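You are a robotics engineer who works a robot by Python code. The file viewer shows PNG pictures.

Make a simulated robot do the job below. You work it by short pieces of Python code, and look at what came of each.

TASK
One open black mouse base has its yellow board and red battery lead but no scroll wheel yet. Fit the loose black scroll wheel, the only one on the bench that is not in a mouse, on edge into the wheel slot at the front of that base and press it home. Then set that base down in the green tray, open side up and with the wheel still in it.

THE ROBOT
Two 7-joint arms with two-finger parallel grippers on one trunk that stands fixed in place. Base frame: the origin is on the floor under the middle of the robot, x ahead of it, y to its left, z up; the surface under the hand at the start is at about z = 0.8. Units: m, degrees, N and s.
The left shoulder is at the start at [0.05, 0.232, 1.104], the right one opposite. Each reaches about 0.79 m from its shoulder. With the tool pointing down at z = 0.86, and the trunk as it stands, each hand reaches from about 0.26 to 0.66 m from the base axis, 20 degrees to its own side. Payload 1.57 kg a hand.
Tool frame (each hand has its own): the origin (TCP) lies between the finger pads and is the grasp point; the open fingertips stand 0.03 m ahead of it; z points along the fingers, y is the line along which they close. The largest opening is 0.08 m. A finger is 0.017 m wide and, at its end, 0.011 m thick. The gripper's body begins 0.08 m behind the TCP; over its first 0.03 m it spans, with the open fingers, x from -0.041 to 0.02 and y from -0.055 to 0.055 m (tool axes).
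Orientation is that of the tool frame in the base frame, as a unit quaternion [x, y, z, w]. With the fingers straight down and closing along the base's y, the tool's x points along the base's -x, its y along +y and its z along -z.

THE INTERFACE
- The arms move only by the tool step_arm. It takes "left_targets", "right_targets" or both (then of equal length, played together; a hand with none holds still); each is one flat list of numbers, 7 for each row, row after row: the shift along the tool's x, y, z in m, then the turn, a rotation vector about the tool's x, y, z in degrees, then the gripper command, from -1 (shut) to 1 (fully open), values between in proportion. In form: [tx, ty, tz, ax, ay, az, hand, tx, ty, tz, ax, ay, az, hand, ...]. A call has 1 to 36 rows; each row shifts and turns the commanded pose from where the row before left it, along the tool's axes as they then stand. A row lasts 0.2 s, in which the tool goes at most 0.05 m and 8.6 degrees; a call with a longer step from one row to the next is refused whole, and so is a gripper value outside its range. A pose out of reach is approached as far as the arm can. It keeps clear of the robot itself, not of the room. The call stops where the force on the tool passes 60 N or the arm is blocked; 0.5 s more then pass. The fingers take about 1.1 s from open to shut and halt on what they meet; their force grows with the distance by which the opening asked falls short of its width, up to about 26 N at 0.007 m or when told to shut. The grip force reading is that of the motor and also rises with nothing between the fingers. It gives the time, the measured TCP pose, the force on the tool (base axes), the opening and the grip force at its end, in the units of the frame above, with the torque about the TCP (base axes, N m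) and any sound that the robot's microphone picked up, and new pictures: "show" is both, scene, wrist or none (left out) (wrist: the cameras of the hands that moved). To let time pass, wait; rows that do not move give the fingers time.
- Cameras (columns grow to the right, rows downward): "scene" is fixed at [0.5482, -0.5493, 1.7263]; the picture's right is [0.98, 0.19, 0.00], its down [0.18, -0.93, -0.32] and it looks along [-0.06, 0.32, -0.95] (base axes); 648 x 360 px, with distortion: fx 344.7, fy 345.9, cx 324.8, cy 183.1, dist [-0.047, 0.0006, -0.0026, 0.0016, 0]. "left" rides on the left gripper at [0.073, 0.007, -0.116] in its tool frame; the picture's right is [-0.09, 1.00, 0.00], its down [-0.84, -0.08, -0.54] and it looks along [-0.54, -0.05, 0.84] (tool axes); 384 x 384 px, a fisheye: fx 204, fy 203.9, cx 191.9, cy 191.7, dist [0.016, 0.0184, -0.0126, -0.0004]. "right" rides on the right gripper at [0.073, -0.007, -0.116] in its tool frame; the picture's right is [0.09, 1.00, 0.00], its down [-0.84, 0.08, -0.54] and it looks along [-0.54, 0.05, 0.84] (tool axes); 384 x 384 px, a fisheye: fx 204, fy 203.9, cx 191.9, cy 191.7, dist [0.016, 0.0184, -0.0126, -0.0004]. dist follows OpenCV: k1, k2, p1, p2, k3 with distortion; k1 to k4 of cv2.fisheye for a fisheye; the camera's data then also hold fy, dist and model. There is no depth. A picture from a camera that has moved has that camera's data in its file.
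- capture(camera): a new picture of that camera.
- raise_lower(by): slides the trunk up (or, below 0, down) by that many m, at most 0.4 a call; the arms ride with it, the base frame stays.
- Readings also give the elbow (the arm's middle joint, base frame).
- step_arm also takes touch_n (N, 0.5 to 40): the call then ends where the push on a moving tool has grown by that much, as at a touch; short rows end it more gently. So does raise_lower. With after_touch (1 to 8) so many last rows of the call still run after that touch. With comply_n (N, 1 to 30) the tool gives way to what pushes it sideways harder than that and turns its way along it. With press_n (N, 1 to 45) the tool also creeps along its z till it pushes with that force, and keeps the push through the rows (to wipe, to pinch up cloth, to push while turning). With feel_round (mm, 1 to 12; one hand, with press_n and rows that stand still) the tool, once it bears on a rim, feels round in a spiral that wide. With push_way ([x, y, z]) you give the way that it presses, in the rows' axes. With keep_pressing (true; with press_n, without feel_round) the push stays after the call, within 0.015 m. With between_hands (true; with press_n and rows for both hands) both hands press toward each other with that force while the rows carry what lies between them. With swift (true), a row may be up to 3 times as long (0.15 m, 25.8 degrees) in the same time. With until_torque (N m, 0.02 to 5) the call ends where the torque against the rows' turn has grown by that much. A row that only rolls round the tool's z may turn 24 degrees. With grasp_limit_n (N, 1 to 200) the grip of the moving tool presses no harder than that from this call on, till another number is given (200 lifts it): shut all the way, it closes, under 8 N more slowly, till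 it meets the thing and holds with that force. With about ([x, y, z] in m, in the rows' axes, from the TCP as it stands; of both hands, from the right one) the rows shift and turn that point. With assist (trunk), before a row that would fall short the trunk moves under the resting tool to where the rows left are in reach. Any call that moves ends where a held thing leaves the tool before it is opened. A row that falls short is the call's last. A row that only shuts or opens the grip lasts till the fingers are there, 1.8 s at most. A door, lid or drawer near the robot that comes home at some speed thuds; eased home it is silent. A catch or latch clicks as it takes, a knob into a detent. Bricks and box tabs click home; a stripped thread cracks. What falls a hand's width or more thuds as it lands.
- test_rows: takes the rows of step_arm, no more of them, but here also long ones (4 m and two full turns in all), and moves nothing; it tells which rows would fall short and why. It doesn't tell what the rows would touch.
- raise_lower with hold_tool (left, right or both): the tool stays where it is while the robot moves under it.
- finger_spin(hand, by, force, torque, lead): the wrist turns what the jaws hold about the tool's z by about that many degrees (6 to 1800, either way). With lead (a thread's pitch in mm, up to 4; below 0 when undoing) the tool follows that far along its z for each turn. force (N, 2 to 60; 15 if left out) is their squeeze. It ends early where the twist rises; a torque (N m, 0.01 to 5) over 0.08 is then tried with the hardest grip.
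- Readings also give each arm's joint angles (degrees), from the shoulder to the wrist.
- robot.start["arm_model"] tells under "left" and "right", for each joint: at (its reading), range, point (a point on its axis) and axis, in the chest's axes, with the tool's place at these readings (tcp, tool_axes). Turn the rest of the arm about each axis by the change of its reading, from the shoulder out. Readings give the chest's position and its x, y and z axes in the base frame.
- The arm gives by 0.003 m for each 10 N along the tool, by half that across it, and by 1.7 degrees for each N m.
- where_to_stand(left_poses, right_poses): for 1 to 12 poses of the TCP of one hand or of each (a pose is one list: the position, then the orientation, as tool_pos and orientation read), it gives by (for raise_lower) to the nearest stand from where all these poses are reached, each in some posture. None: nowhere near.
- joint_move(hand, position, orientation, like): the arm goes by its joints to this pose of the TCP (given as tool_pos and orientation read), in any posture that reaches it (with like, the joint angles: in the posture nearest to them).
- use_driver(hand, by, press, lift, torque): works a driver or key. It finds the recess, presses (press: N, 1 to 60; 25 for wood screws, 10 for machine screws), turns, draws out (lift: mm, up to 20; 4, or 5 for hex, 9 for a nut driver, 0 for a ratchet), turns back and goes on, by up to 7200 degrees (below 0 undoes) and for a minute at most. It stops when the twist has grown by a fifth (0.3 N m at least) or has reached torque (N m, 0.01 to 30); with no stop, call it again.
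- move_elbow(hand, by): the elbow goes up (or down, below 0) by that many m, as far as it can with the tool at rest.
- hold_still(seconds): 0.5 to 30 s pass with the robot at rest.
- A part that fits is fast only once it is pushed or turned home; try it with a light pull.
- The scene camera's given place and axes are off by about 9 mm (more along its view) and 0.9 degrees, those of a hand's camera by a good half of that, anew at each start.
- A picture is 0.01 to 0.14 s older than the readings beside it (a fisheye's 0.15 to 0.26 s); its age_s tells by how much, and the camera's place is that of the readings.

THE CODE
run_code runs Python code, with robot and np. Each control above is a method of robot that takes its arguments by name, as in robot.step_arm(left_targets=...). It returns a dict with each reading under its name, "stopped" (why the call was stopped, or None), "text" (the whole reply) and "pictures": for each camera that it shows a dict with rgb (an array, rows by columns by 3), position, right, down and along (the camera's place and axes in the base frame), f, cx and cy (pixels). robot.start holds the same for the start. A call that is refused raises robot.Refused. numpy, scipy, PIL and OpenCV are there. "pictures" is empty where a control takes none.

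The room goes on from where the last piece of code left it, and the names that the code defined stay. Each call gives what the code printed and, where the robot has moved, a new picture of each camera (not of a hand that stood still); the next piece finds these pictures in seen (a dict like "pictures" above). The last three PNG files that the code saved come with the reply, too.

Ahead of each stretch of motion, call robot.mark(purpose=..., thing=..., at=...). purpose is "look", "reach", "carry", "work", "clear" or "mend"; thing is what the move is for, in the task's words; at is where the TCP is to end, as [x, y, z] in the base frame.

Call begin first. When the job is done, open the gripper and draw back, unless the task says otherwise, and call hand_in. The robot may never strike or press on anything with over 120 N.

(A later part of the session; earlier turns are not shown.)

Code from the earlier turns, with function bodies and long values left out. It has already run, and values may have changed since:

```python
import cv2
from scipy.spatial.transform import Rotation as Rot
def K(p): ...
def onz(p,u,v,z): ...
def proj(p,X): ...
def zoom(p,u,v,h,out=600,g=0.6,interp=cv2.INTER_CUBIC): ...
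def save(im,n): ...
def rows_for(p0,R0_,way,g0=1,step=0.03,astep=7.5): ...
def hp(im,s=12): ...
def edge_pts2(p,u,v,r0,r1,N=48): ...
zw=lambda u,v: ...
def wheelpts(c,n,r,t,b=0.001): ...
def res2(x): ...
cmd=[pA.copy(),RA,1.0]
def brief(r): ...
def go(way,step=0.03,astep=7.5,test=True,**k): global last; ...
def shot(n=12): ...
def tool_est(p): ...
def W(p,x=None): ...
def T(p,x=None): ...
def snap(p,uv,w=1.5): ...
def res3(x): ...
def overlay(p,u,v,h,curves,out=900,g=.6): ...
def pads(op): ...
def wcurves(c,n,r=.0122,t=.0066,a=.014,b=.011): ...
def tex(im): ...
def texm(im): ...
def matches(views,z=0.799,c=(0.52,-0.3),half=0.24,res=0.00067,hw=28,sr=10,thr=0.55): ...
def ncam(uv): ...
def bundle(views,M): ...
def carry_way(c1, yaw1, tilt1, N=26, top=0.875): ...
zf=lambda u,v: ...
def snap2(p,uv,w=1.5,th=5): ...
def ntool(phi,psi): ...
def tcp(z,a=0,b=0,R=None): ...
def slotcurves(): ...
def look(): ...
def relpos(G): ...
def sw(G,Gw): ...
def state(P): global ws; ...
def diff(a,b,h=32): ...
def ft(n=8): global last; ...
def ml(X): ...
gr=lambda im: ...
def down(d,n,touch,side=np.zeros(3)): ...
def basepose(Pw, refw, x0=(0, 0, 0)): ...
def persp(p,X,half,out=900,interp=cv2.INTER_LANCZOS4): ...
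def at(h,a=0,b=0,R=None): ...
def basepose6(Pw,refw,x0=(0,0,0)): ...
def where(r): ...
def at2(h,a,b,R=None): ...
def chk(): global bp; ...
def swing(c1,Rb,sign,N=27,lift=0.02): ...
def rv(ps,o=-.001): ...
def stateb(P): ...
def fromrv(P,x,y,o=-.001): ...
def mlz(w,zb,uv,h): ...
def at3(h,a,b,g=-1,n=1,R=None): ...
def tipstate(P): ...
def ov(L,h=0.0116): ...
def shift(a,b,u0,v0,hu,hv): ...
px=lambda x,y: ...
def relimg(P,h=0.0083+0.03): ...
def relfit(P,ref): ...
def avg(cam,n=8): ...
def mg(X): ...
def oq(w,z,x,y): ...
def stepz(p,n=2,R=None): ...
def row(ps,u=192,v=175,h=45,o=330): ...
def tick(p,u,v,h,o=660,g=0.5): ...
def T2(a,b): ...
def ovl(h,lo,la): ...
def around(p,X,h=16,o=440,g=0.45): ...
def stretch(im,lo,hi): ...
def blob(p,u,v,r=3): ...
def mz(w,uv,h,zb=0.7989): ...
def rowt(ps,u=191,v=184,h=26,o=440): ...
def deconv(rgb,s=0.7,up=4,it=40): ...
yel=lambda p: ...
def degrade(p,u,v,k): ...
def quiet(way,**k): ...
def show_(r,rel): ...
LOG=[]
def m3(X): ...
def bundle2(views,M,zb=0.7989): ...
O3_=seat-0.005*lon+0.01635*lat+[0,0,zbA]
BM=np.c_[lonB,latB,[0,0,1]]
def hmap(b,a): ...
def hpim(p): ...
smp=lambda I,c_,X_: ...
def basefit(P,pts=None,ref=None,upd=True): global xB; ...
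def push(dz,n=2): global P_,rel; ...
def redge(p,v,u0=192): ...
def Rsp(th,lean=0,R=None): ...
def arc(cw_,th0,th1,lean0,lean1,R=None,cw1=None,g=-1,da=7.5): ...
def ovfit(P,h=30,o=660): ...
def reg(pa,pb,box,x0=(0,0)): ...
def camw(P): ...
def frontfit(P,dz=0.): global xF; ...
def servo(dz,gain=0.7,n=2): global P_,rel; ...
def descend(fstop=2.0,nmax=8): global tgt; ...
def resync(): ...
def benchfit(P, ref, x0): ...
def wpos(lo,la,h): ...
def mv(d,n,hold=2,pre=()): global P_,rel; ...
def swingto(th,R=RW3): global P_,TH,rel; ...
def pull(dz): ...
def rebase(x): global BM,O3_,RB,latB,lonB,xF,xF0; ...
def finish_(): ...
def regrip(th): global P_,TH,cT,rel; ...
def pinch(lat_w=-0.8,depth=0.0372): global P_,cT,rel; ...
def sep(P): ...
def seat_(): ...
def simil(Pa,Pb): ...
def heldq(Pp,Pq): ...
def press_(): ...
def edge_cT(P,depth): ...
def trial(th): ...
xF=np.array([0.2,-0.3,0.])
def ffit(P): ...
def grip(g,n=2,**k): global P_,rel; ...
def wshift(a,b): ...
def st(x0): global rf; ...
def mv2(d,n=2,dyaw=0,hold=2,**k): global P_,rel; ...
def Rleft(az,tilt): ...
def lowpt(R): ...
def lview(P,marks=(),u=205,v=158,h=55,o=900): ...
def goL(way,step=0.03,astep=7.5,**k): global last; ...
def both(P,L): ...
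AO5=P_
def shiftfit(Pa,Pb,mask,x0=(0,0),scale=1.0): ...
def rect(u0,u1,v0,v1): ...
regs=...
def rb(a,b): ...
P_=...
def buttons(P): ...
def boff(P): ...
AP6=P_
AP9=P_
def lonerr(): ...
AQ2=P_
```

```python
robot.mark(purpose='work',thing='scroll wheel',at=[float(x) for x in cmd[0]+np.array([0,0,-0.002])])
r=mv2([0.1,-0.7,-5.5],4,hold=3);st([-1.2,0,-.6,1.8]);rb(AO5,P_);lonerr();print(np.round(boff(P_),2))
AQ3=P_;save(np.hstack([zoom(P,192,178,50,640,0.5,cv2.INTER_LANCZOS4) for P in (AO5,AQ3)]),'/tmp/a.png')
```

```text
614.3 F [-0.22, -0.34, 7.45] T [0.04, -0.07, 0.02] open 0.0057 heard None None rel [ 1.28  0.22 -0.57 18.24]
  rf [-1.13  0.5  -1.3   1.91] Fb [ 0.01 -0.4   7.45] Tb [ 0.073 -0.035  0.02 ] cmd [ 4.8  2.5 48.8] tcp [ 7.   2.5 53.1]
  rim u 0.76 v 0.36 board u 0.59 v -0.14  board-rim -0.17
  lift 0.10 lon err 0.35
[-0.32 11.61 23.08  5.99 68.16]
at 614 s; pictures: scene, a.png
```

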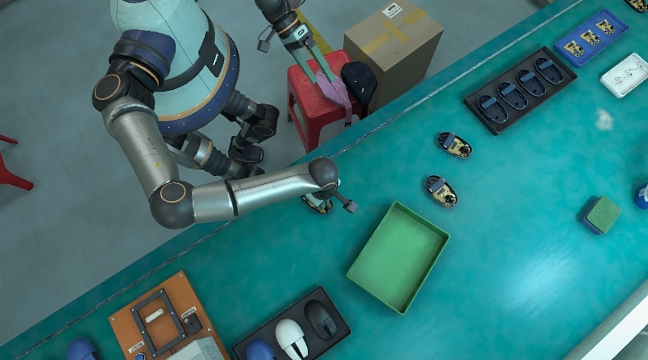

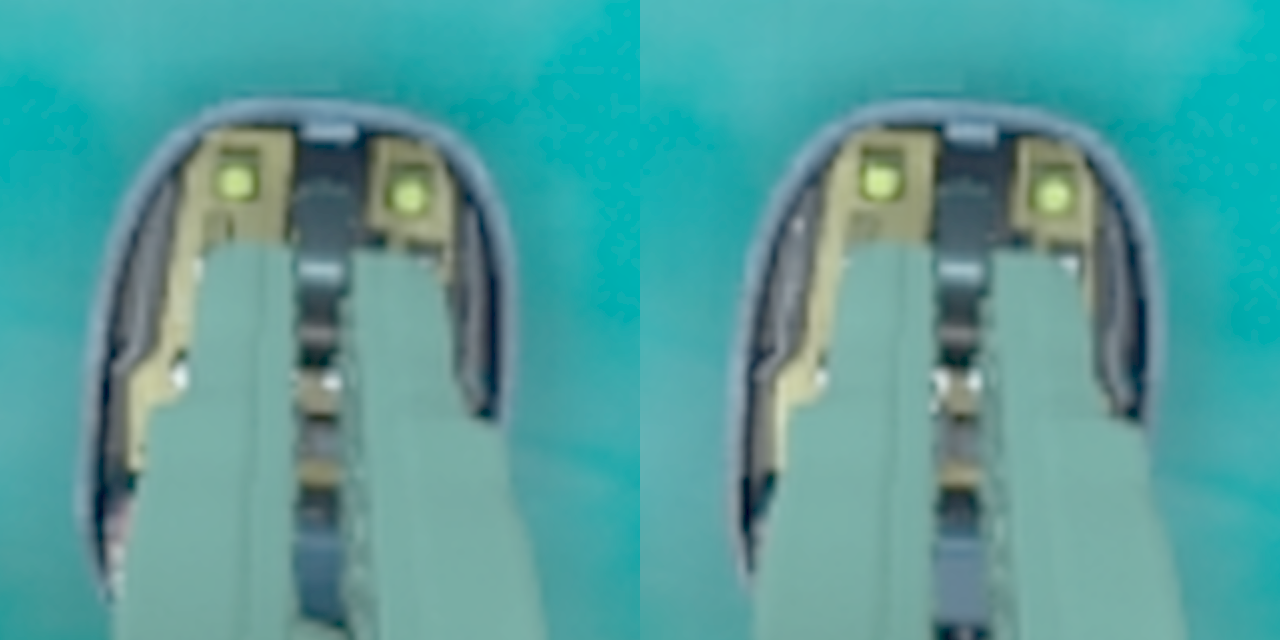

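```python
r=mv2([-0.2,-0.1,-4.2],4,hold=3);st([-1.2,0,-.6,1.8]);rb(AO5,P_);lonerr();print(np.round(boff(P_),2))
AQ4=P_
```

```text
615.8 F [-1.43, -1.55, 14.84] T [0.0, 0.03, 0.04] open 0.0057 heard None None rel [ 1.21  0.18 -0.59 18.05]
  rf [-1.12  0.51 -1.42  1.79] Fb [-0.29 -2.09 14.84] Tb [-0.017  0.025  0.04 ] cmd [ 4.6  2.4 44.6] tcp [ 7.1  2.8 52.8]
  rim u 0.86 v 0.46 board u 0.56 v -0.13  board-rim -0.30
  lift -0.20 lon err 0.33
[-0.27 11.52 23.03  5.74 67.79]
at 616 s; pictures: scene
```

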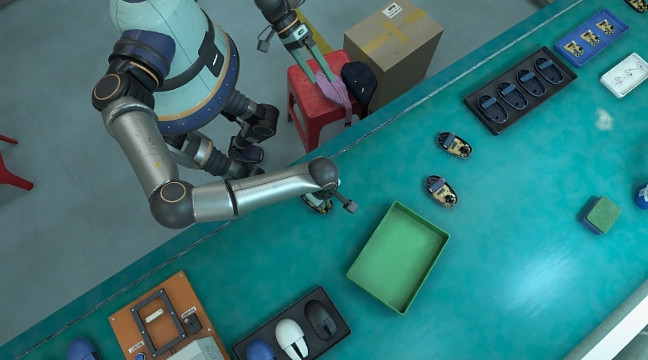

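```python
for i,(r_,P,re) in enumerate(LOG):
    try: o=boff(P)
    except Exception: o=None
    if o is None: continue
    Fb=np.array(r_.get('right_mean force',r_['right_contact_force']))@BM
    print(i,r_['clock'],'off %.2f f %.2f d %.1f camlat %.0f camlon %.0f'%tuple(o),'F',np.round(Fb,1),'lat %.1f h %.1f'%(re[1],re[3]),r_.get('heard') or '')
```

```text
[-0.8 -1.2  4.4] lat -1.9 h 17.2 
56 415.4 off -0.19 f 12.09 d 22.6 camlat 6 camlon 70 F [ 0.2  0.2 -0.1] lat -2.2 h 16.2 
57 416.5 off -0.40 f 12.15 d 22.8 camlat 7 camlon 69 F [-0.6 -0.5  2.3] lat -0.3 h 14.4 
58 417.6 off -0.41 f 12.17 d 22.7 camlat 6 camlon 68 F [-0.8 -2.  10. ] lat -0.3 h 14.4 
59 419.1 off -0.40 f 11.95 d 23.0 camlat 7 camlon 69 F [-0.3  0.7  0.1] lat -0.4 h 18.3 
60 421.2 off -0.18 f 11.71 d 22.4 camlat 5 camlon -18 F [-0.4 -0.   0.1] lat -1.2 h 25.0 
61 422.1 off -0.21 f 11.69 d 22.4 camlat 6 camlon -18 F [-0.4 -0.1 -0.4] lat -1.1 h 22.5 
62 423.2 off -0.22 f 11.79 d 22.2 camlat 5 camlon -17 F [ 0.1 -0.2 -0.4] lat -1.9 h 16.1 
63 424.3 off -0.24 f 11.73 d 22.3 camlat 6 camlon -17 F [-0.5 -0.9  2.1] lat -1.2 h 14.6 
64 425.4 off -0.23 f 11.74 d 22.2 camlat 6 camlon -18 F [-1.6 -2.8 10.4] lat -1.1 h 14.6 
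65 426.9 off -0.13 f 11.48 d 22.6 camlat 6 camlon -17 F [-0.   0.4 -0.1] lat -0.8 h 18.2 
66 428.0 off -0.22 f 11.51 d 22.6 camlat 6 camlon -18 F [ 0.2 -0.2  1.6] lat -0.8 h 14.8 
67 429.1 off -0.33 f 11.44 d 22.6 camlat 7 camlon -19 F [-1.4 -3.4 12.1] lat -0.6 h 14.9 
68 430.6 off 0.00 f 11.44 d 22.6 camlat 6 camlon -16 F [ 0.1  0.3 -0.3] lat -0.7 h 17.6 
70 433.8 off -0.05 f 10.95 d 23.9 camlat 11 camlon -94 F [-0.1  0.   0.4] lat -0.9 h 18.8 
72 436.0 off -0.42 f 11.52 d 24.6 camlat 18 camlon -94 F [-1.9 -2.8 11.3] lat -0.8 h 14.6 
73 437.5 off -0.39 f 10.96 d 24.1 camlat 14 camlon -94 F [ 0.1  0.  -0.3] lat -0.8 h 17.7 
74 438.4 off -0.53 f 11.33 d 24.4 camlat 16 camlon -91 F [-0.5 -0.4  0.1] lat -1.7 h 15.3 
75 441.8 off -0.70 f 13.07 d 23.4 camlat -2 camlon 143 F [0.1 0.1 0.4] lat -0.6 h 19.4 
76 446.4 off -0.36 f 12.04 d 23.0 camlat 6 camlon 69 F [-0.4 -0.   0.2] lat -0.5 h 24.0 
77 447.5 off -0.18 f 12.09 d 22.8 camlat 7 camlon 69 F [0.5 0.1 0.2] lat -0.3 h 15.8 
78 448.6 off -0.39 f 12.03 d 23.0 camlat 6 camlon 69 F [0.5 0.2 3.3] lat -0.6 h 16.1 
79 449.7 off -0.33 f 12.07 d 23.1 camlat 6 camlon 69 F [ 0.4 -0.8  9.6] lat -0.6 h 16.1 
80 451.2 off -0.24 f 11.53 d 23.1 camlat 5 camlon 69 F [-0.3 -0.3  0.3] lat -1.0 h 20.5 
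81 453.3 off -0.25 f 11.76 d 22.4 camlat 6 camlon -18 F [-0.2  0.3 -0.1] lat -1.0 h 23.2 
82 454.2 off -0.22 f 11.65 d 22.6 camlat 6 camlon -17 F [ 0.3 -0.3 -0.3] lat -1.7 h 22.7 
83 455.4 off -0.27 f 11.61 d 22.5 camlat 6 camlon -19 F [-1.1 -2.   7.5] lat -1.7 h 19.1 
84 457.1 off -0.24 f 11.47 d 22.6 camlat 5 camlon -18 F [-1.3 -1.5  7.7] lat -1.7 h 19.7 
85 458.6 off -0.13 f 11.69 d 22.4 camlat 4 camlon -18 F [-1.  -0.7  2.1] lat -3.0 h 15.1 
86 459.7 off -0.28 f 11.81 d 22.5 camlat 5 camlon -19 F [-0.2 -0.1  2. ] lat -1.5 h 15.9 
87 460.8 off -0.26 f 11.80 d 22.4 camlat 6 camlon -20 F [-2.3 -1.7 12.1] lat -1.5 h 15.4 
88 462.3 off -0.27 f 11.81 d 22.3 camlat 5 camlon -18 F [ 0.1 -0.2  0. ] lat -1.6 h 18.5 
89 463.4 off -0.43 f 11.70 d 22.4 camlat 7 camlon -18 F [-0.7  0.1  1.2] lat -0.1 h 14.2 
90 464.5 off -0.31 f 11.76 d 22.1 camlat 6 camlon -20 F [ 0.  -0.7  9.3] lat -0.2 h 13.6 
91 466.0 off -0.27 f 11.81 d 22.6 camlat 7 camlon -18 F [-0.5  0.3  0.3] lat -0.5 h 19.5 
93 469.2 off -0.39 f 11.41 d 23.3 camlat 12 camlon -95 F [-0.6  0.1 -0.1] lat -1.1 h 15.8 
94 470.3 off -0.11 f 11.18 d 22.5 camlat 8 camlon -96 F [ 0.7 -0.3 -0.4] lat -0.9 h 14.9 
97 473.8 off -0.03 f 11.27 d 22.6 camlat 9 camlon -96 F [ 0.1 -0.3 -0.2] lat -1.4 h 15.0 
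98 477.6 off -0.28 f 13.48 d 23.3 camlat 4 camlon 146 F [ 0.5 -0.1  0.1] lat -2.2 h 19.9 
99 482.1 off -0.27 f 12.21 d 22.8 camlat 5 camlon 68 F [-0.4  0.1 -0.2] lat -2.7 h 24.7 
100 483.0 off -0.36 f 12.05 d 22.8 camlat 6 camlon 67 F [ 0.1 -0.1 -0.3] lat -0.8 h 21.1 
101 484.1 off -0.25 f 11.90 d 22.8 camlat 6 camlon 69 F [ 0.5 -0.3  0.6] lat -0.7 h 19.0 
102 485.2 off -0.32 f 11.91 d 22.9 camlat 7 camlon 68 F [ 1.5 -1.7 11.4] lat -0.5 h 18.5 
103 487.0 off -0.31 f 11.81 d 22.9 camlat 7 camlon 68 F [ 0.9 -0.3  9.7] lat -0.2 h 17.4 
104 488.5 off -0.24 f 11.86 d 22.9 camlat 7 camlon 69 F [0.1 1.5 2.1] lat -0.2 h 17.6 
105 489.8 off -0.47 f 12.04 d 22.8 camlat 6 camlon 68 F [-0.4 -0.  -0.5] lat -0.2 h 18.0 
106 490.9 off -0.35 f 11.72 d 23.0 camlat 7 camlon 68 F [-0.3  0.1  2. ] lat -0.3 h 14.3 
107 492.0 off -0.30 f 11.82 d 23.0 camlat 8 camlon 67 F [ 0.7 -1.1  9.6] lat -0.3 h 14.7 
108 493.5 off -0.36 f 12.03 d 23.1 camlat 7 camlon 68 F [-0.4 -0.4  0.1] lat -0.3 h 18.5 
111 500.1 off -1.66 f 13.80 d 20.6 camlat 51 camlon -42 F [0.7 0.5 1.8] lat -3.4 h 17.8 
118 511.2 off 2.41 f 10.70 d 23.0 camlat -6 camlon -90 F [-0.2 -0.2  0.5] lat -0.2 h 13.0 
119 536.1 off -0.27 f 11.84 d 23.0 camlat 8 camlon 69 F [0.4 0.1 0. ] lat 0.3 h 13.3 
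120 536.9 off -0.04 f 11.68 d 23.0 camlat 8 camlon 68 F [ 0.  -0.1  0.2] lat 0.4 h 13.4 
121 542.7 off -0.26 f 11.79 d 23.0 camlat 8 camlon 68 F [-0.1 -0.1  0.7] lat 0.7 h 13.4 snap
122 546.5 off -0.36 f 11.70 d 22.7 camlat 8 camlon 67 F [-1.2  1.   4.4] lat 0.7 h 12.7 
123 548.4 off -0.29 f 11.71 d 22.6 camlat 9 camlon 67 F [-2.4 -1.2 13.8] lat 0.7 h 12.6 
124 552.7 off -0.26 f 11.68 d 22.8 camlat 8 camlon 67 F [ 0.1 -0.5  1.4] lat 0.6 h 13.0 
125 559.0 off -0.24 f 11.66 d 22.7 camlat 8 camlon 67 F [-0.6 -0.8  1.6] lat 0.6 h 12.8 
126 559.9 off -0.25 f 11.61 d 22.8 camlat 8 camlon 67 F [-0.  -0.6  0.5] lat 0.6 h 12.9 
127 560.6 off -0.18 f 11.63 d 22.8 camlat 8 camlon 67 F [ 0.  -0.2  1.6] lat 0.5 h 12.7 pop
128 565.3 off -0.11 f 12.34 d 23.0 camlat 4 camlon 69 F [ 0.  -0.1  0.1] lat -2.9 h 17.6 
129 566.6 off -0.05 f 12.15 d 22.4 camlat 4 camlon 67 F [-0.9 -3.   5. ] lat -2.6 h 19.0 
130 567.5 off -0.02 f 12.08 d 22.7 camlat 3 camlon 68 F [ 0.2 -0.2  0.1] lat -2.6 h 23.7 
131 568.4 off 0.32 f 12.18 d 22.7 camlat 7 camlon 69 F [ 0.6 -0.1  0.2] lat -0.8 h 23.4 
132 569.3 off -0.30 f 11.91 d 22.8 camlat 6 camlon 68 F [-0.5 -1.6  5.8] lat -0.1 h 21.1 snap
133 570.6 off -0.17 f 11.95 d 22.9 camlat 7 camlon 67 F [-1.6 -3.5 10.8] lat -0.4 h 20.7 
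134 571.9 off -0.26 f 11.92 d 23.1 camlat 7 camlon 69 F [-1.1  0.7  1.5] lat -0.3 h 21.4 
135 573.2 off -0.47 f 12.05 d 22.7 camlat 6 camlon 69 F [0.1 0.1 0.2] lat -0.7 h 24.2 
136 584.0 off -0.27 f 12.03 d 22.7 camlat 3 camlon 68 F [ 0.1  0.1 -0.2] lat -3.5 h 20.4 
137 585.1 off -0.22 f 12.05 d 22.8 camlat 5 camlon 68 F [-0.4 -2.2  3.3] lat -3.0 h 18.9 
138 586.2 off -0.38 f 12.11 d 22.7 camlat 5 camlon 68 F [0.  0.3 0. ] lat -1.6 h 17.0 
139 587.3 off -0.29 f 12.09 d 22.9 camlat 6 camlon 69 F [-0.4 -0.1  0.2] lat -0.4 h 16.8 
140 588.8 off 0.26 f 11.65 d 23.0 camlat 7 camlon 68 F [-1.1 -3.2  8.3] lat 0.2 h 16.5 pop
141 590.3 off -0.13 f 11.88 d 23.0 camlat 7 camlon 68 F [-0.3  0.6  0.7] lat 0.2 h 16.8 
142 591.6 off -0.59 f 11.85 d 23.0 camlat 6 camlon 68 F [-0.1  1.2  1.9] lat 0.2 h 16.9 
143 592.7 off -0.71 f 11.83 d 23.0 camlat 6 camlon 68 F [-0.2  1.1  2.8] lat 0.2 h 16.9 
144 593.8 off -0.76 f 11.81 d 23.0 camlat 6 camlon 68 F [-0.2  0.5  4.5] lat 0.2 h 16.9 
145 594.9 off -0.74 f 11.72 d 23.0 camlat 6 camlon 69 F [-1.5  1.2  8.1] lat 0.2 h 16.9 
146 596.0 off -0.76 f 11.71 d 22.9 camlat 6 camlon 68 F [-1.  -0.8 10. ] lat 0.1 h 16.5 
147 601.2 off -0.36 f 13.09 d 23.6 camlat 6 camlon 70 F [ 0.1 -0.2 -0. ] lat 0.4 h 20.1 
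148 602.9 off -0.60 f 11.97 d 23.0 camlat 6 camlon 68 F [-0.1 -1.3  9. ] lat 0.2 h 17.1 
149 604.2 off -0.56 f 11.92 d 23.1 camlat 5 camlon 68 F [-0.5 -2.7 15.1] lat 0.2 h 17.0 
150 605.9 off -0.88 f 12.67 d 23.4 camlat 6 camlon 70 F [-0.2 -0.2 -0.2] lat 0.4 h 19.2 
151 607.6 off -0.91 f 7.51 d 24.8 camlat 7 camlon 73 F [-0.   0.   0.1] lat 0.5 h 27.7 
152 609.1 off -0.94 f 13.66 d 23.6 camlat 6 camlon 70 F [-0.2 -0.4  4.8] lat 0.4 h 19.8 
153 610.5 off -0.86 f 13.65 d 23.5 camlat 7 camlon 70 F [-1.6 -0.8  4.1] lat 0.5 h 19.5 
154 611.5 off -0.95 f 13.65 d 23.8 camlat 6 camlon 71 F [ 0.4 -0.3  0.3] lat 0.6 h 21.3 
155 612.8 off -0.22 f 12.48 d 23.2 camlat 7 camlon 69 F [0.4 0.  0.1] lat 0.3 h 18.5 
156 614.3 off -0.32 f 11.61 d 23.1 camlat 6 camlon 68 F [ 0.  -0.4  7.4] lat 0.2 h 18.2 
157 615.8 off -0.27 f 11.52 d 23.0 camlat 6 camlon 68 F [-0.3 -2.1 14.8] lat 0.2 h 18.0
at 616 s; pictures: none, as the robot has not moved
```

```python
robot.mark(purpose='mend',thing='yellow board',at=[float(x) for x in cmd[0]+np.array([0,0,0.005])])
p1=cmd[0]+BM@np.array([0.0002,0.0004,0.0085]);p2=p1+np.array([0,0,-0.0065])
r,P_=quiet([(p1,cmd[1],-1,3),(p1,cmd[1],-0.625,1),(p1,cmd[1],-0.625,1),(p2,cmd[1],-0.625,4),(p2,cmd[1],-0.625,3)])
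rel=ffit(P_);show_(r,rel);LOG.append((r,P_,rel.copy()));st([-1.2,0,-1,-0.5]);print(np.round(boff(P_),2))
AQ5=P_;save(np.hstack([zoom(P,192,172,36,640,0.5,cv2.INTER_LANCZOS4) for P in (AQ4,AQ5)]),'/tmp/a.png')
```

```text
618.9 F [-4.26, 0.03, 8.04] T [0.09, 0.01, 0.05] open 0.0143 heard snap None rel [ 0.32 -0.02 -1.04 15.18]
  rf [-2.29  0.06 -1.17 -1.5 ] Fb [-3.52 -2.4   8.04] Tb [0.068 0.059 0.05 ] cmd [ 4.8  2.8 46.6] tcp [ 5.9  2.2 49.3]
[-0.71 11.83 23.05  3.83 67.78]
at 619 s; pictures: scene, right, a.png
```

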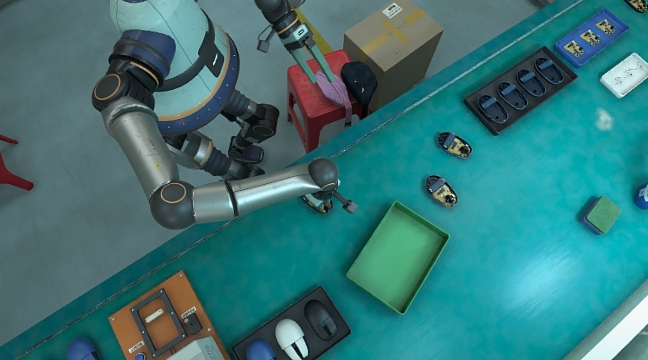

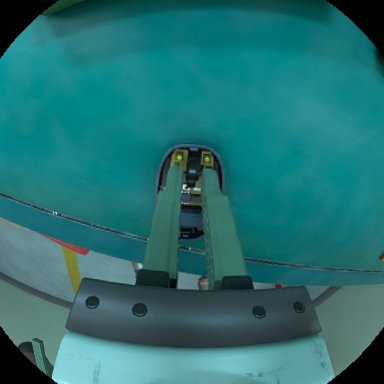

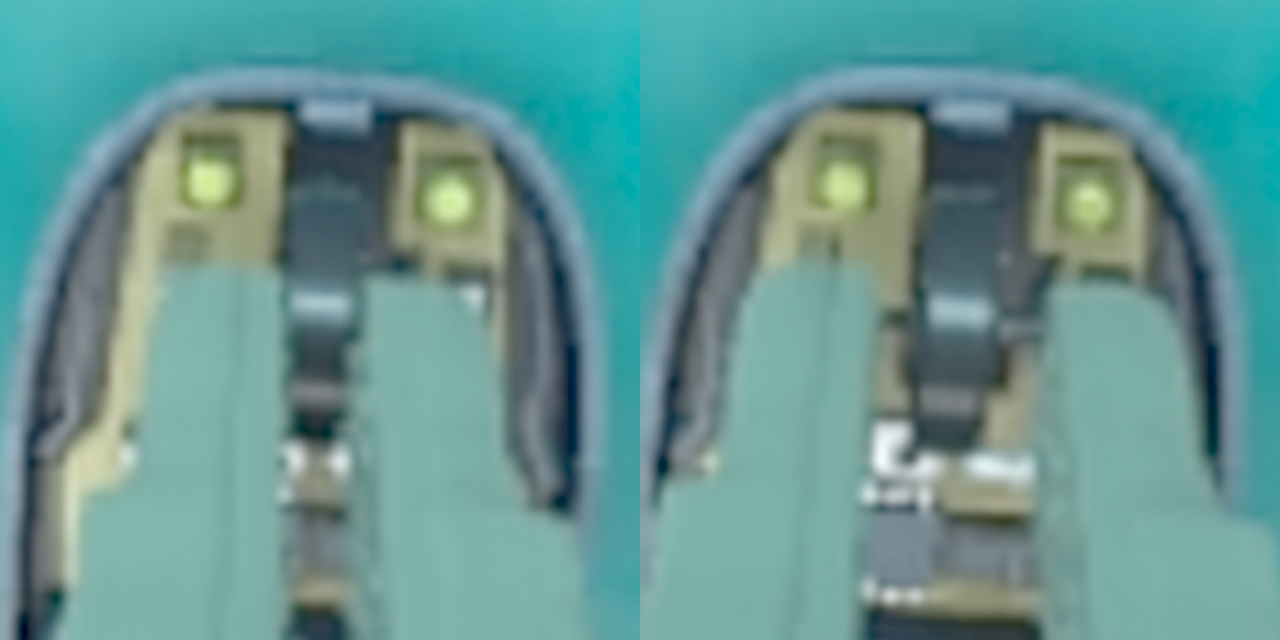

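```python
r=mv2([-0.2,0,6.2],3,hold=2);st([-1.4,0,-1,2]);print(np.round(boff(P_),2));rb(AO5,P_)
AQ6=P_;save(np.hstack([zoom(P,192,172,36,640,0.5,cv2.INTER_LANCZOS4) for P in (AO5,AQ6)]),'/tmp/a.png')
```

```text
620.0 F [-0.04, 0.52, -0.22] T [0.01, -0.01, 0.02] open 0.0146 heard None None rel [ 0.01 -0.47 -0.31 16.8 ]
  rf [-2.26 -0.22 -1.22  1.2 ] Fb [-0.33  0.4  -0.22] Tb [ 0.014 -0.003  0.02 ] cmd [ 4.6  2.8 52.8] tcp [ 5.5  2.  51.7]
[-0.34 11.96 22.7   6.86 66.67]
  rim u -0.07 v -0.98 board u -0.04 v -0.94  board-rim 0.03
at 620 s; pictures: scene, a.png
```

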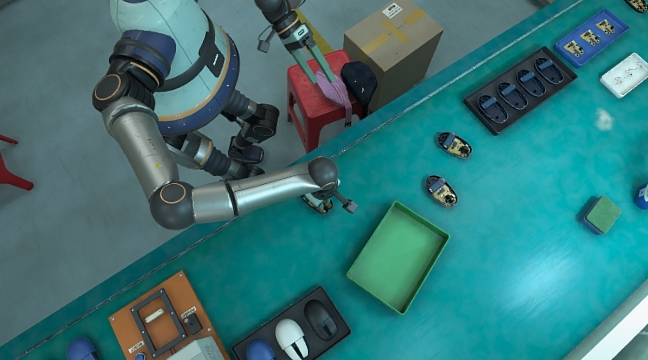

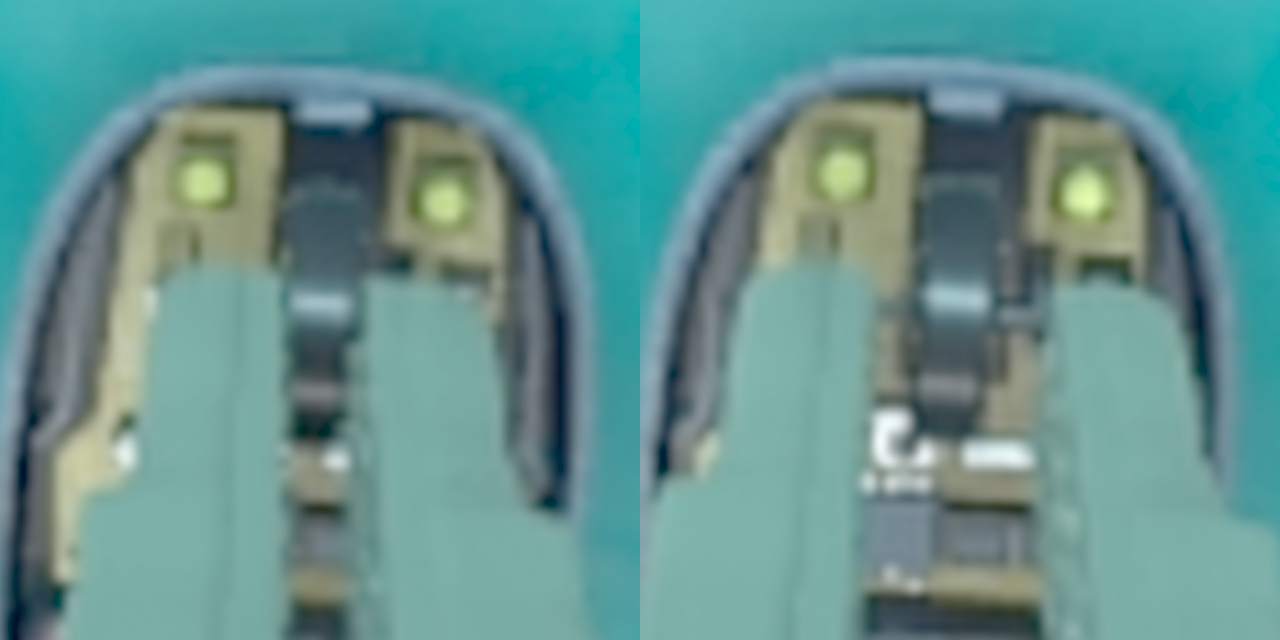

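```python
robot.mark(purpose='work',thing='scroll wheel',at=[float(x) for x in cmd[0]+np.array([0,0,0.005])])
p1=cmd[0]+BM@np.array([0.0007,0.0005,0.0008]);p2=p1+BM@np.array([-0.0003,0,0.004])
r,P_=quiet([(p1,cmd[1],-0.625,1),(p1,cmd[1],-1,1),(p1,cmd[1],-1,2)]);rel=ffit(P_);show_(r,rel);LOG.append((r,P_,rel.copy()));st([-1.4,0,-1,2]);rb(AO5,P_);AQ7=P_
r,P_=quiet([(p2,cmd[1],-1,3),(p2,cmd[1],-1,3)]);rel=ffit(P_);show_(r,rel);LOG.append((r,P_,rel.copy()));st([-1.4,0,-1,2]);rb(AO5,P_);AQ8=P_
print({k:np.round(shiftfit(AQ7,AQ8,m),2).tolist() for k,m in regs.items()},np.round(boff(P_),2))
save(np.hstack([zoom(P,192,190,70,640,0.5,cv2.INTER_LANCZOS4) for P in (AQ7,AQ8)]),'/tmp/a.png')
```

```text
621.1 F [0.04, -0.1, 0.11] T [-0.02, 0.01, 0.0] open 0.0055 heard None None rel [ 0.8  -0.06 -0.34 17.8 ]
  rf [-1.37  0.32 -1.17  2.5 ] Fb [ 0.09 -0.06  0.11] Tb [-0.022 -0.003  0.   ] cmd [ 5.3  3.3 53.6] tcp [ 6.6  2.  52.4]
  rim u 0.61 v -0.40 board u 0.42 v -0.44  board-rim -0.19
622.4 F [0.0, -0.39, -0.48] T [0.0, 0.0, 0.02] open 0.0055 heard None None rel [ 2.72  0.34 -0.57 22.34]
  rf [-1.2   0.38 -1.21  2.93] Fb [ 0.22 -0.32 -0.48] Tb [0.   0.   0.02] cmd [ 5.   3.3 57.6] tcp [ 5.1  2.6 57.1]
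  rim u 0.37 v -0.09 board u 0.48 v -0.49  board-rim 0.10
{'rimL': [-0.08, 0.27], 'rimR': [-0.02, 0.11], 'rimF': [-0.28, 0.3], 'swL': [-0.02, 0.06], 'swR': [0.1, -0.17]} [-0.57 11.59 24.1   5.66 70.48]
at 622 s; pictures: scene, right, a.png
```

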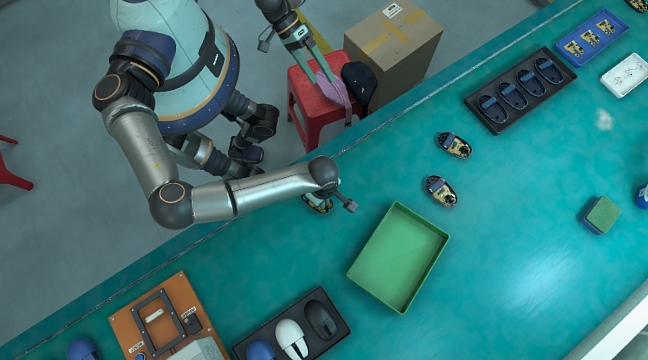

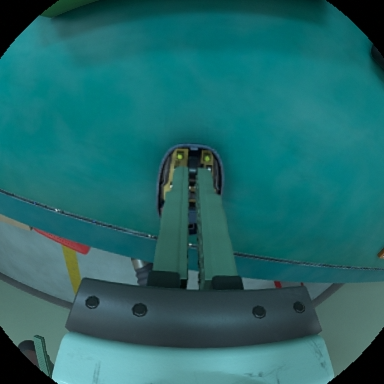

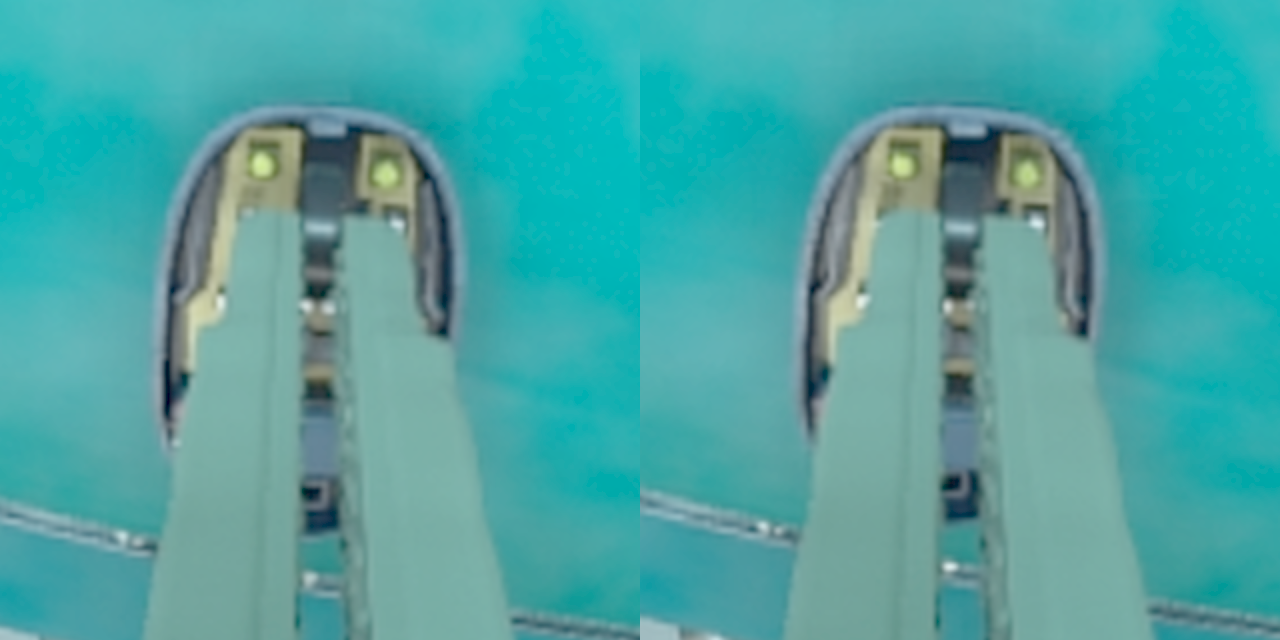

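```python
ffit(AQ7);print('base pose',xF)
bb=buttons(AQ7);Xb=[np.array(onz(camw(AQ7),q[0],q[1],0.7989+0.0106)).ravel() for q in bb];print((np.mean(Xb,0)-O3_)@BM*1000)
yawb=float(xF[2]);BMb=Rot.from_euler('z',yawb,degrees=True).as_matrix()@BM
Ob=O3_+BM@np.array([0.0060,0.0021,0])
azb=np.degrees(np.arctan2(BMb[1,0],BMb[0,0]));print(azb)
RG=Rleft(azb,35);print(np.degrees((Rsp(-35,0,RB)*RG.inv()).as_rotvec()))
pG=Ob+BMb@np.array([-0.061,0.0008,0.0318]);print(pG)
Rm=Rleft(azb,12)
pd=cmd[0]+BM@np.array([0.0003,0,-0.0045])
way1=[(pd,cmd[1],-1,3),(pd,cmd[1],-0.6,1),(pd+BMb@np.array([-0.008,0,0.012]),Rleft(azb,5),0.2,2),(pG+[0,0,0.026],RG,1,5),(pG+[0,0,0.014],RG,1,2),(pG+[0,0,0.014],RG,1,2)]
print(robot.test_rows(right_targets=rows_for(cmd[0],cmd[1],way1,cmd[2]))['text'])
for azt in (-25,azb):
    RT=Rleft(azt,35);a_=np.radians(azt)
    pT=np.array([0.714,-0.407,pG[2]+0.002])-0.029*np.array([np.cos(a_),np.sin(a_),0])
    w_=[(pG,RG,1,1),(pG+[0,0,0.07],RG,1,1),(pT+[0,0,0.07],RT,1,4),(pT,RT,1,2)]
    print(azt,pT,robot.test_rows(right_targets=rows_for(cmd[0],cmd[1],w_,cmd[2]))['text'])
S_=avg('scene',8)
im=zoom(S_,370,235,75,900,0.7,cv2.INTER_LANCZOS4).copy()
for X in [(0.688,-0.2675,0.84),(0.837,-0.334,0.84),(0.741,-0.547,0.84),(0.590,-0.481,0.84),(0.714,-0.407,0.80),Ob+BMb@np.array([0.023,0,0.01])]:
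    q=np.array(proj(S_,np.array(X))).ravel();cv2.circle(im,(int((q[0]-370+75)*6),int((q[1]-235+75)*6)),4,(255,0,0),-1)
save(im,'/tmp/a.png')
```

```text
base pose [6.5353 2.9205 1.9765]
[17.5425  3.2999 10.6   ]
-32.723549322383775
[-0.     -0.     -1.9765]
[ 0.4434 -0.2652  0.8307]
every row is in reach
-25 [ 0.6877 -0.3947  0.8327] every row is in reach
-32.723549322383775 [ 0.6896 -0.3913  0.8327] every row is in reach
at 622 s; pictures: scene, a.png
```

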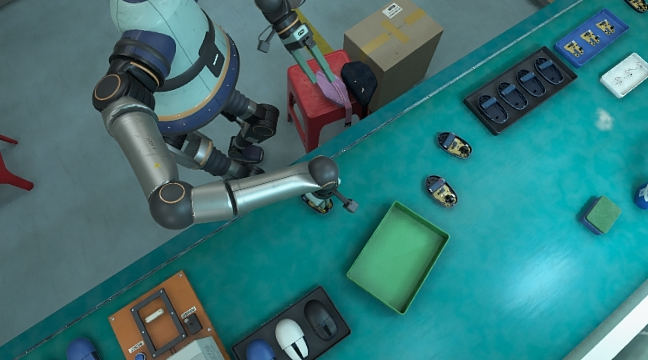

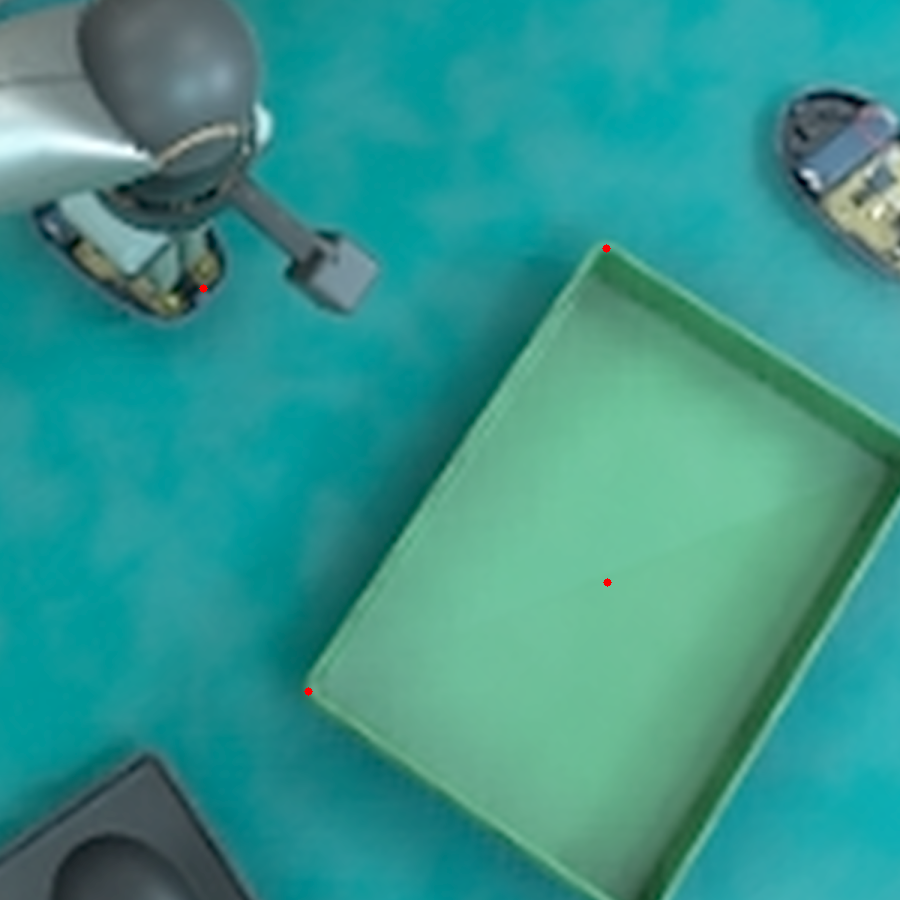

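```python
robot.mark(purpose='clear',thing='scroll wheel',at=[float(x) for x in way1[2][0]])
r=go(way1[:2],test=False)
robot.mark(purpose='reach',thing='mouse base',at=[float(x) for x in pG])
r=go(way1[2:],test=False);P_=shot(8);AR1=P_
def ovl(P,pts,u=192,v=160,h=75,o=900):
    im=zoom(P,u,v,h,o,0.55,cv2.INTER_LANCZOS4).copy();w_=camw(P)
    for X,c in pts:
        q=np.array(proj(w_,np.array(X))).ravel();cv2.circle(im,(int((q[0]-u+h)/(2*h)*o),int((q[1]-v+h)/(2*h)*o)),3,c,-1)
    return im
pts=[(Ob+BMb@np.array([a,b*0.0315+0.0008,0.010]),(255,0,0)) for a in(-0.038,-0.048,-0.058) for b in(-1,1)]+[(Ob+BMb@np.array([0.011,b*0.01115+0.0008,0.0106]),(255,0,255)) for b in(-1,1)]
pts+=[(pG+RG.apply([sx*0.0085,sy*0.04,0.03]),(255,255,0)) for sx in(-1,1) for sy in(-1,1)]
save(ovl(AR1,pts),'/tmp/a.png')
```

```text
stopped: None | pos [ 0.4947 -0.2987  0.8504] d_cmd(mm) [ 0.2678 -1.2164 -1.6443] rot err [0.4  0.12 0.07]
clock: 623.5
right_contact_force: [0.6, -0.6, -0.6]
right_wrist_torque: [0.01, 0.0, -0.02]
right_opening: 0.0158
right_finger_force: 0.0
right_joint angles: [102.3, 47.7, -117.5, 85.5, -79.4, 72.5, 67.4]
right_elbow: [0.2589, -0.4367, 1.1412]
right joints allow a turn about the tool's z of: [110.0, -240.0]
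chest position: [0.0013, -0.0001, 1.1065]
stopped: None | pos [ 0.444  -0.266   0.8448] d_cmd(mm) [ 0.6016 -0.7937  0.1   ] rot err [ 0.37  0.44 -0.1 ]
clock: 625.8
right_contact_force: [0.1, -0.2, 0.5]
right_mean force: [0.01, -0.08, -0.24]
right_wrist_torque: [0.02, 0.02, -0.02]
right_opening: 0.0802
right_finger_force: 0.1
right_joint angles: [103.0, 48.8, -124.7, 123.8, -130.5, 78.0, 117.8]
right_elbow: [0.254, -0.4423, 1.1435]
right joints allow a turn about the tool's z of: [60.0, -300.0]
chest position: [0.0013, -0.0001, 1.1065]
cam-derived d_cmd [ 1.3466 -1.7979  1.1133] [ 0.42  0.38 -0.04]
at 626 s; pictures: scene, right, a.png
```

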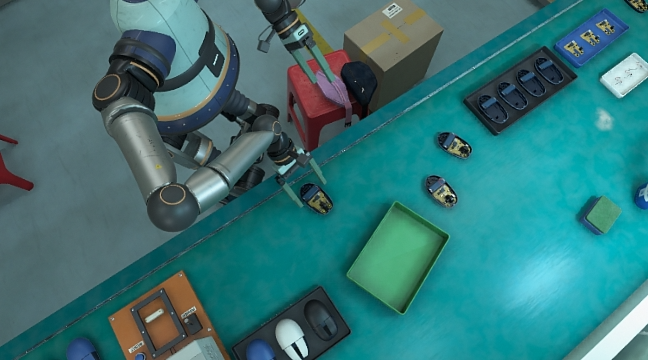

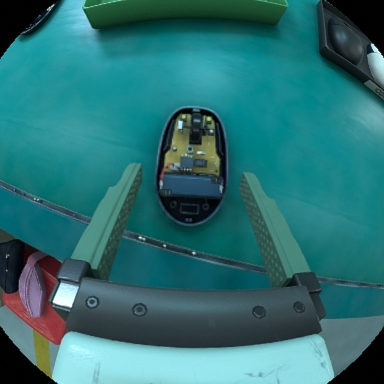

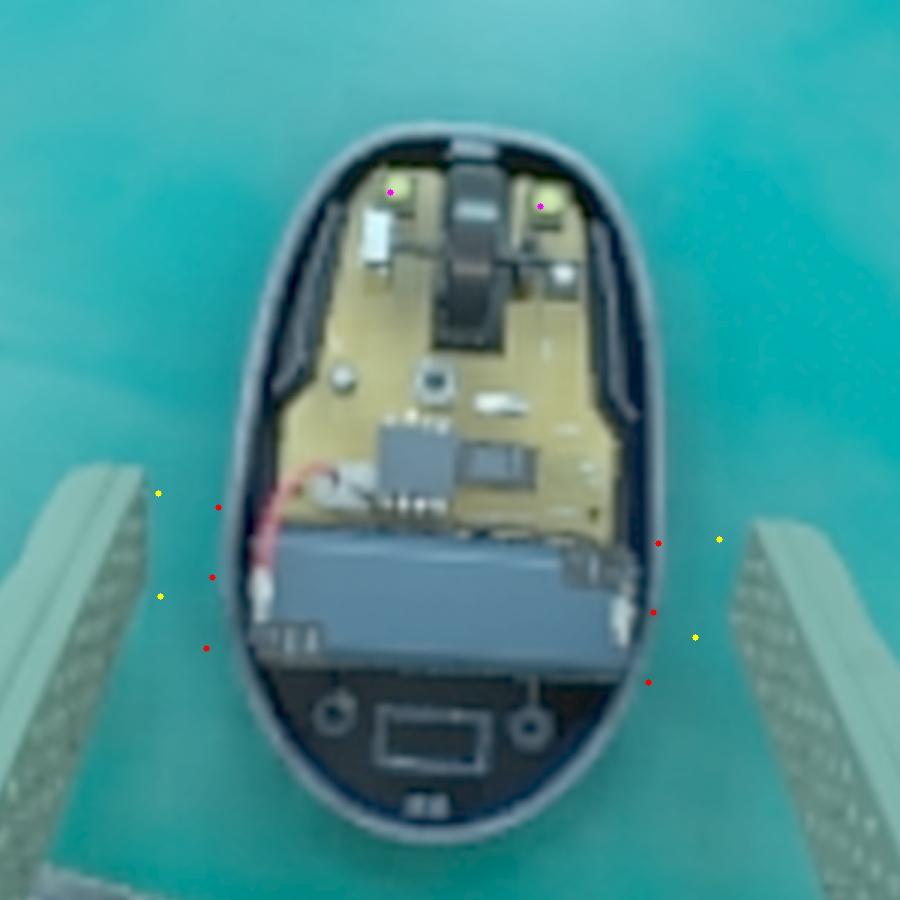

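```python
pG=pG+BMb@np.array([0.007,-0.0006,0]);
robot.mark(purpose='reach',thing='mouse base',at=[float(x) for x in pG])
r=go([(pG,RG,1,3),(pG,RG,-1,1),(pG,RG,-1,2)],grasp_limit_n=18);P_=shot(8);AR2=P_
save(zoom(AR2,192,160,80,800,0.55,cv2.INTER_LANCZOS4),'/tmp/a.png')
```

```text
stopped: None | pos [ 0.4492 -0.2693  0.8303] d_cmd(mm) [ 0.2369  0.1952 -0.4   ] rot err [ 0.37  0.44 -0.1 ]
clock: 628.1
right_contact_force: [-0.9, -0.6, 0.2]
right_mean force: [0.13, -0.24, -0.1]
right_wrist_torque: [-0.03, 0.01, -0.01]
right_opening: 0.0628
right_finger_force: 17.7
right_joint angles: [100.7, 48.5, -125.2, 121.6, -132.6, 76.4, 117.9]
right_elbow: [0.2559, -0.441, 1.1314]
right joints allow a turn about the tool's z of: [60.0, -300.0]
chest position: [0.0013, -0.0001, 1.1065]
cam-derived d_cmd [ 1.0089 -1.3878 -0.9871] [ 0.43  0.32 -0.15]
at 628 s; pictures: scene, right, a.png
```

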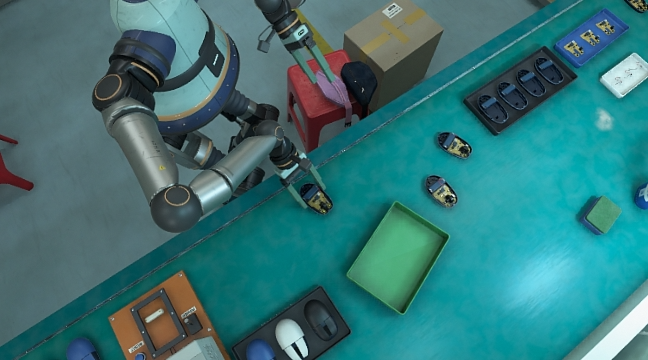

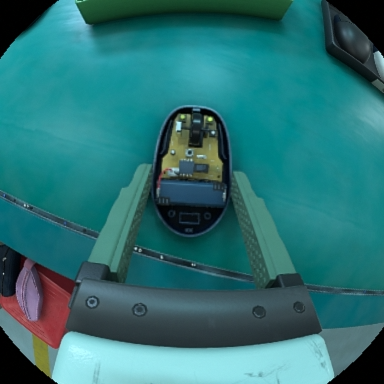

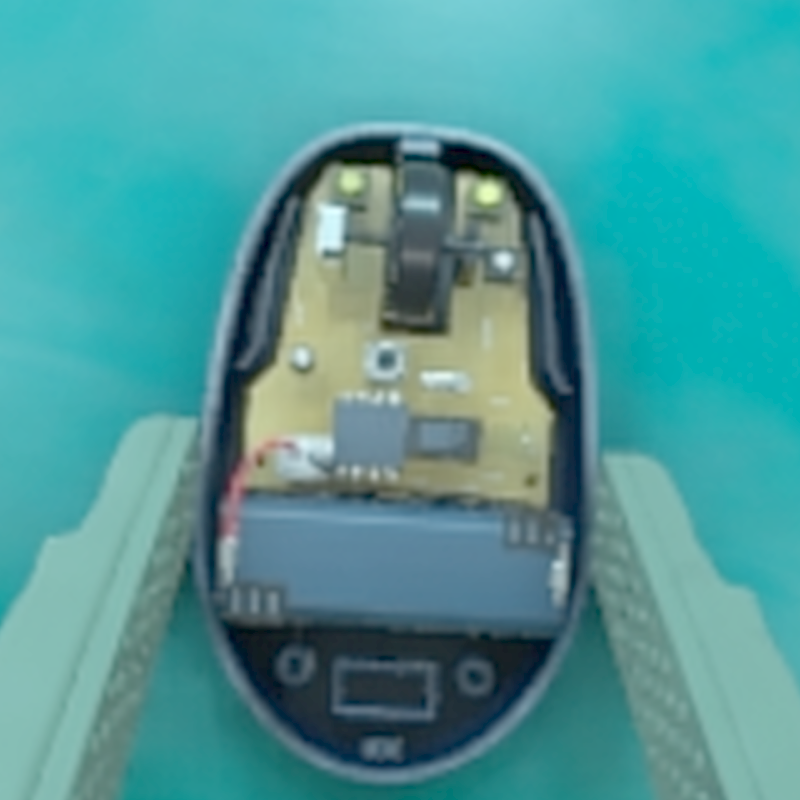

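```python
azt=-25;RT=Rleft(azt,35);a_=np.radians(azt);dT=np.array([np.cos(a_),np.sin(a_),0])
pT=np.array([0.715,-0.410,pG[2]+0.002])-0.022*dT
robot.mark(purpose='carry',thing='mouse base',at=[float(x) for x in pT])
r,P_=quiet([(pG+[0,0,0.006],RG,-1,1),(pG+[0.003,-0.002,0.025],RG,-1,1)]);AR3=P_
mk_=rect(172,220,110,200);d=shiftfit(AR2,AR3,mk_);print(d,r['right_opening'],r['stopped'],r.get('heard'))
if np.abs(d).max()<1.5 and not r['stopped']:
    f=lambda s,z:(pG*(1-s)+pT*s)*[1,1,0]+[0,0,pG[2]+z]
    Rr=lambda s:Rleft(azb*(1-s)+azt*s,35)
    r=go([(f(.06,.045),Rr(.06),-1,1),(f(.14,.062),Rr(.14),-1,1),(f(.25,.072),Rr(.25),-1,1),(f(.85,.072),Rr(.85),-1,5),(f(.95,.068),Rr(.95),-1,1),(f(1,.058),RT,-1,1),(f(1,.058),RT,-1,2)]);P_=shot(8);AR4=P_
    print(shiftfit(AR2,AR4,mk_))
    lT=np.cross([0,0,1],dT);c0=np.array([0.715,-0.410,0.801])
    pts=[(c0+dT*a+lT*b,(255,0,0)) for a,b in[(0.054,0),(-0.054,0),(0,0.032),(0,-0.032),(0.054,0.07),(0.054,-0.07),(-0.054,0.07),(-0.054,-0.07)]]+[(np.array(X),(255,255,0)) for X in[(0.688,-0.2675,0.84),(0.837,-0.334,0.84),(0.741,-0.547,0.84),(0.590,-0.481,0.84)]]
    save(ovl(AR4,pts,192,170,170,1000),'/tmp/a.png')
```

```text
[-0.0149 -0.0098] 0.0628 None None
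stopped: None | pos [ 0.6966 -0.4039  0.886 ] d_cmd(mm) [ 1.5388 -3.1976 -2.7   ] rot err [ 0.44  0.19 -0.44]
clock: 631.6
right_contact_force: [0.1, 0.8, -0.4]
right_mean force: [0.54, 0.14, -0.71]
right_wrist_torque: [0.01, 0.01, 0.04]
right_opening: 0.0628
right_finger_force: 17.3
right_joint angles: [93.1, 33.0, -112.1, 43.9, -97.2, 50.6, 44.9]
right_elbow: [0.3062, -0.3777, 1.1138]
right joints allow a turn about the tool's z of: [130.0, -210.0]
chest position: [0.0014, -0.0001, 1.1065]
cam-derived d_cmd [ 0.5859 -2.452  -2.8182] [ 0.69  0.14 -0.28]
[-0.1317  0.1926]
at 632 s; pictures: scene, right, a.png
```

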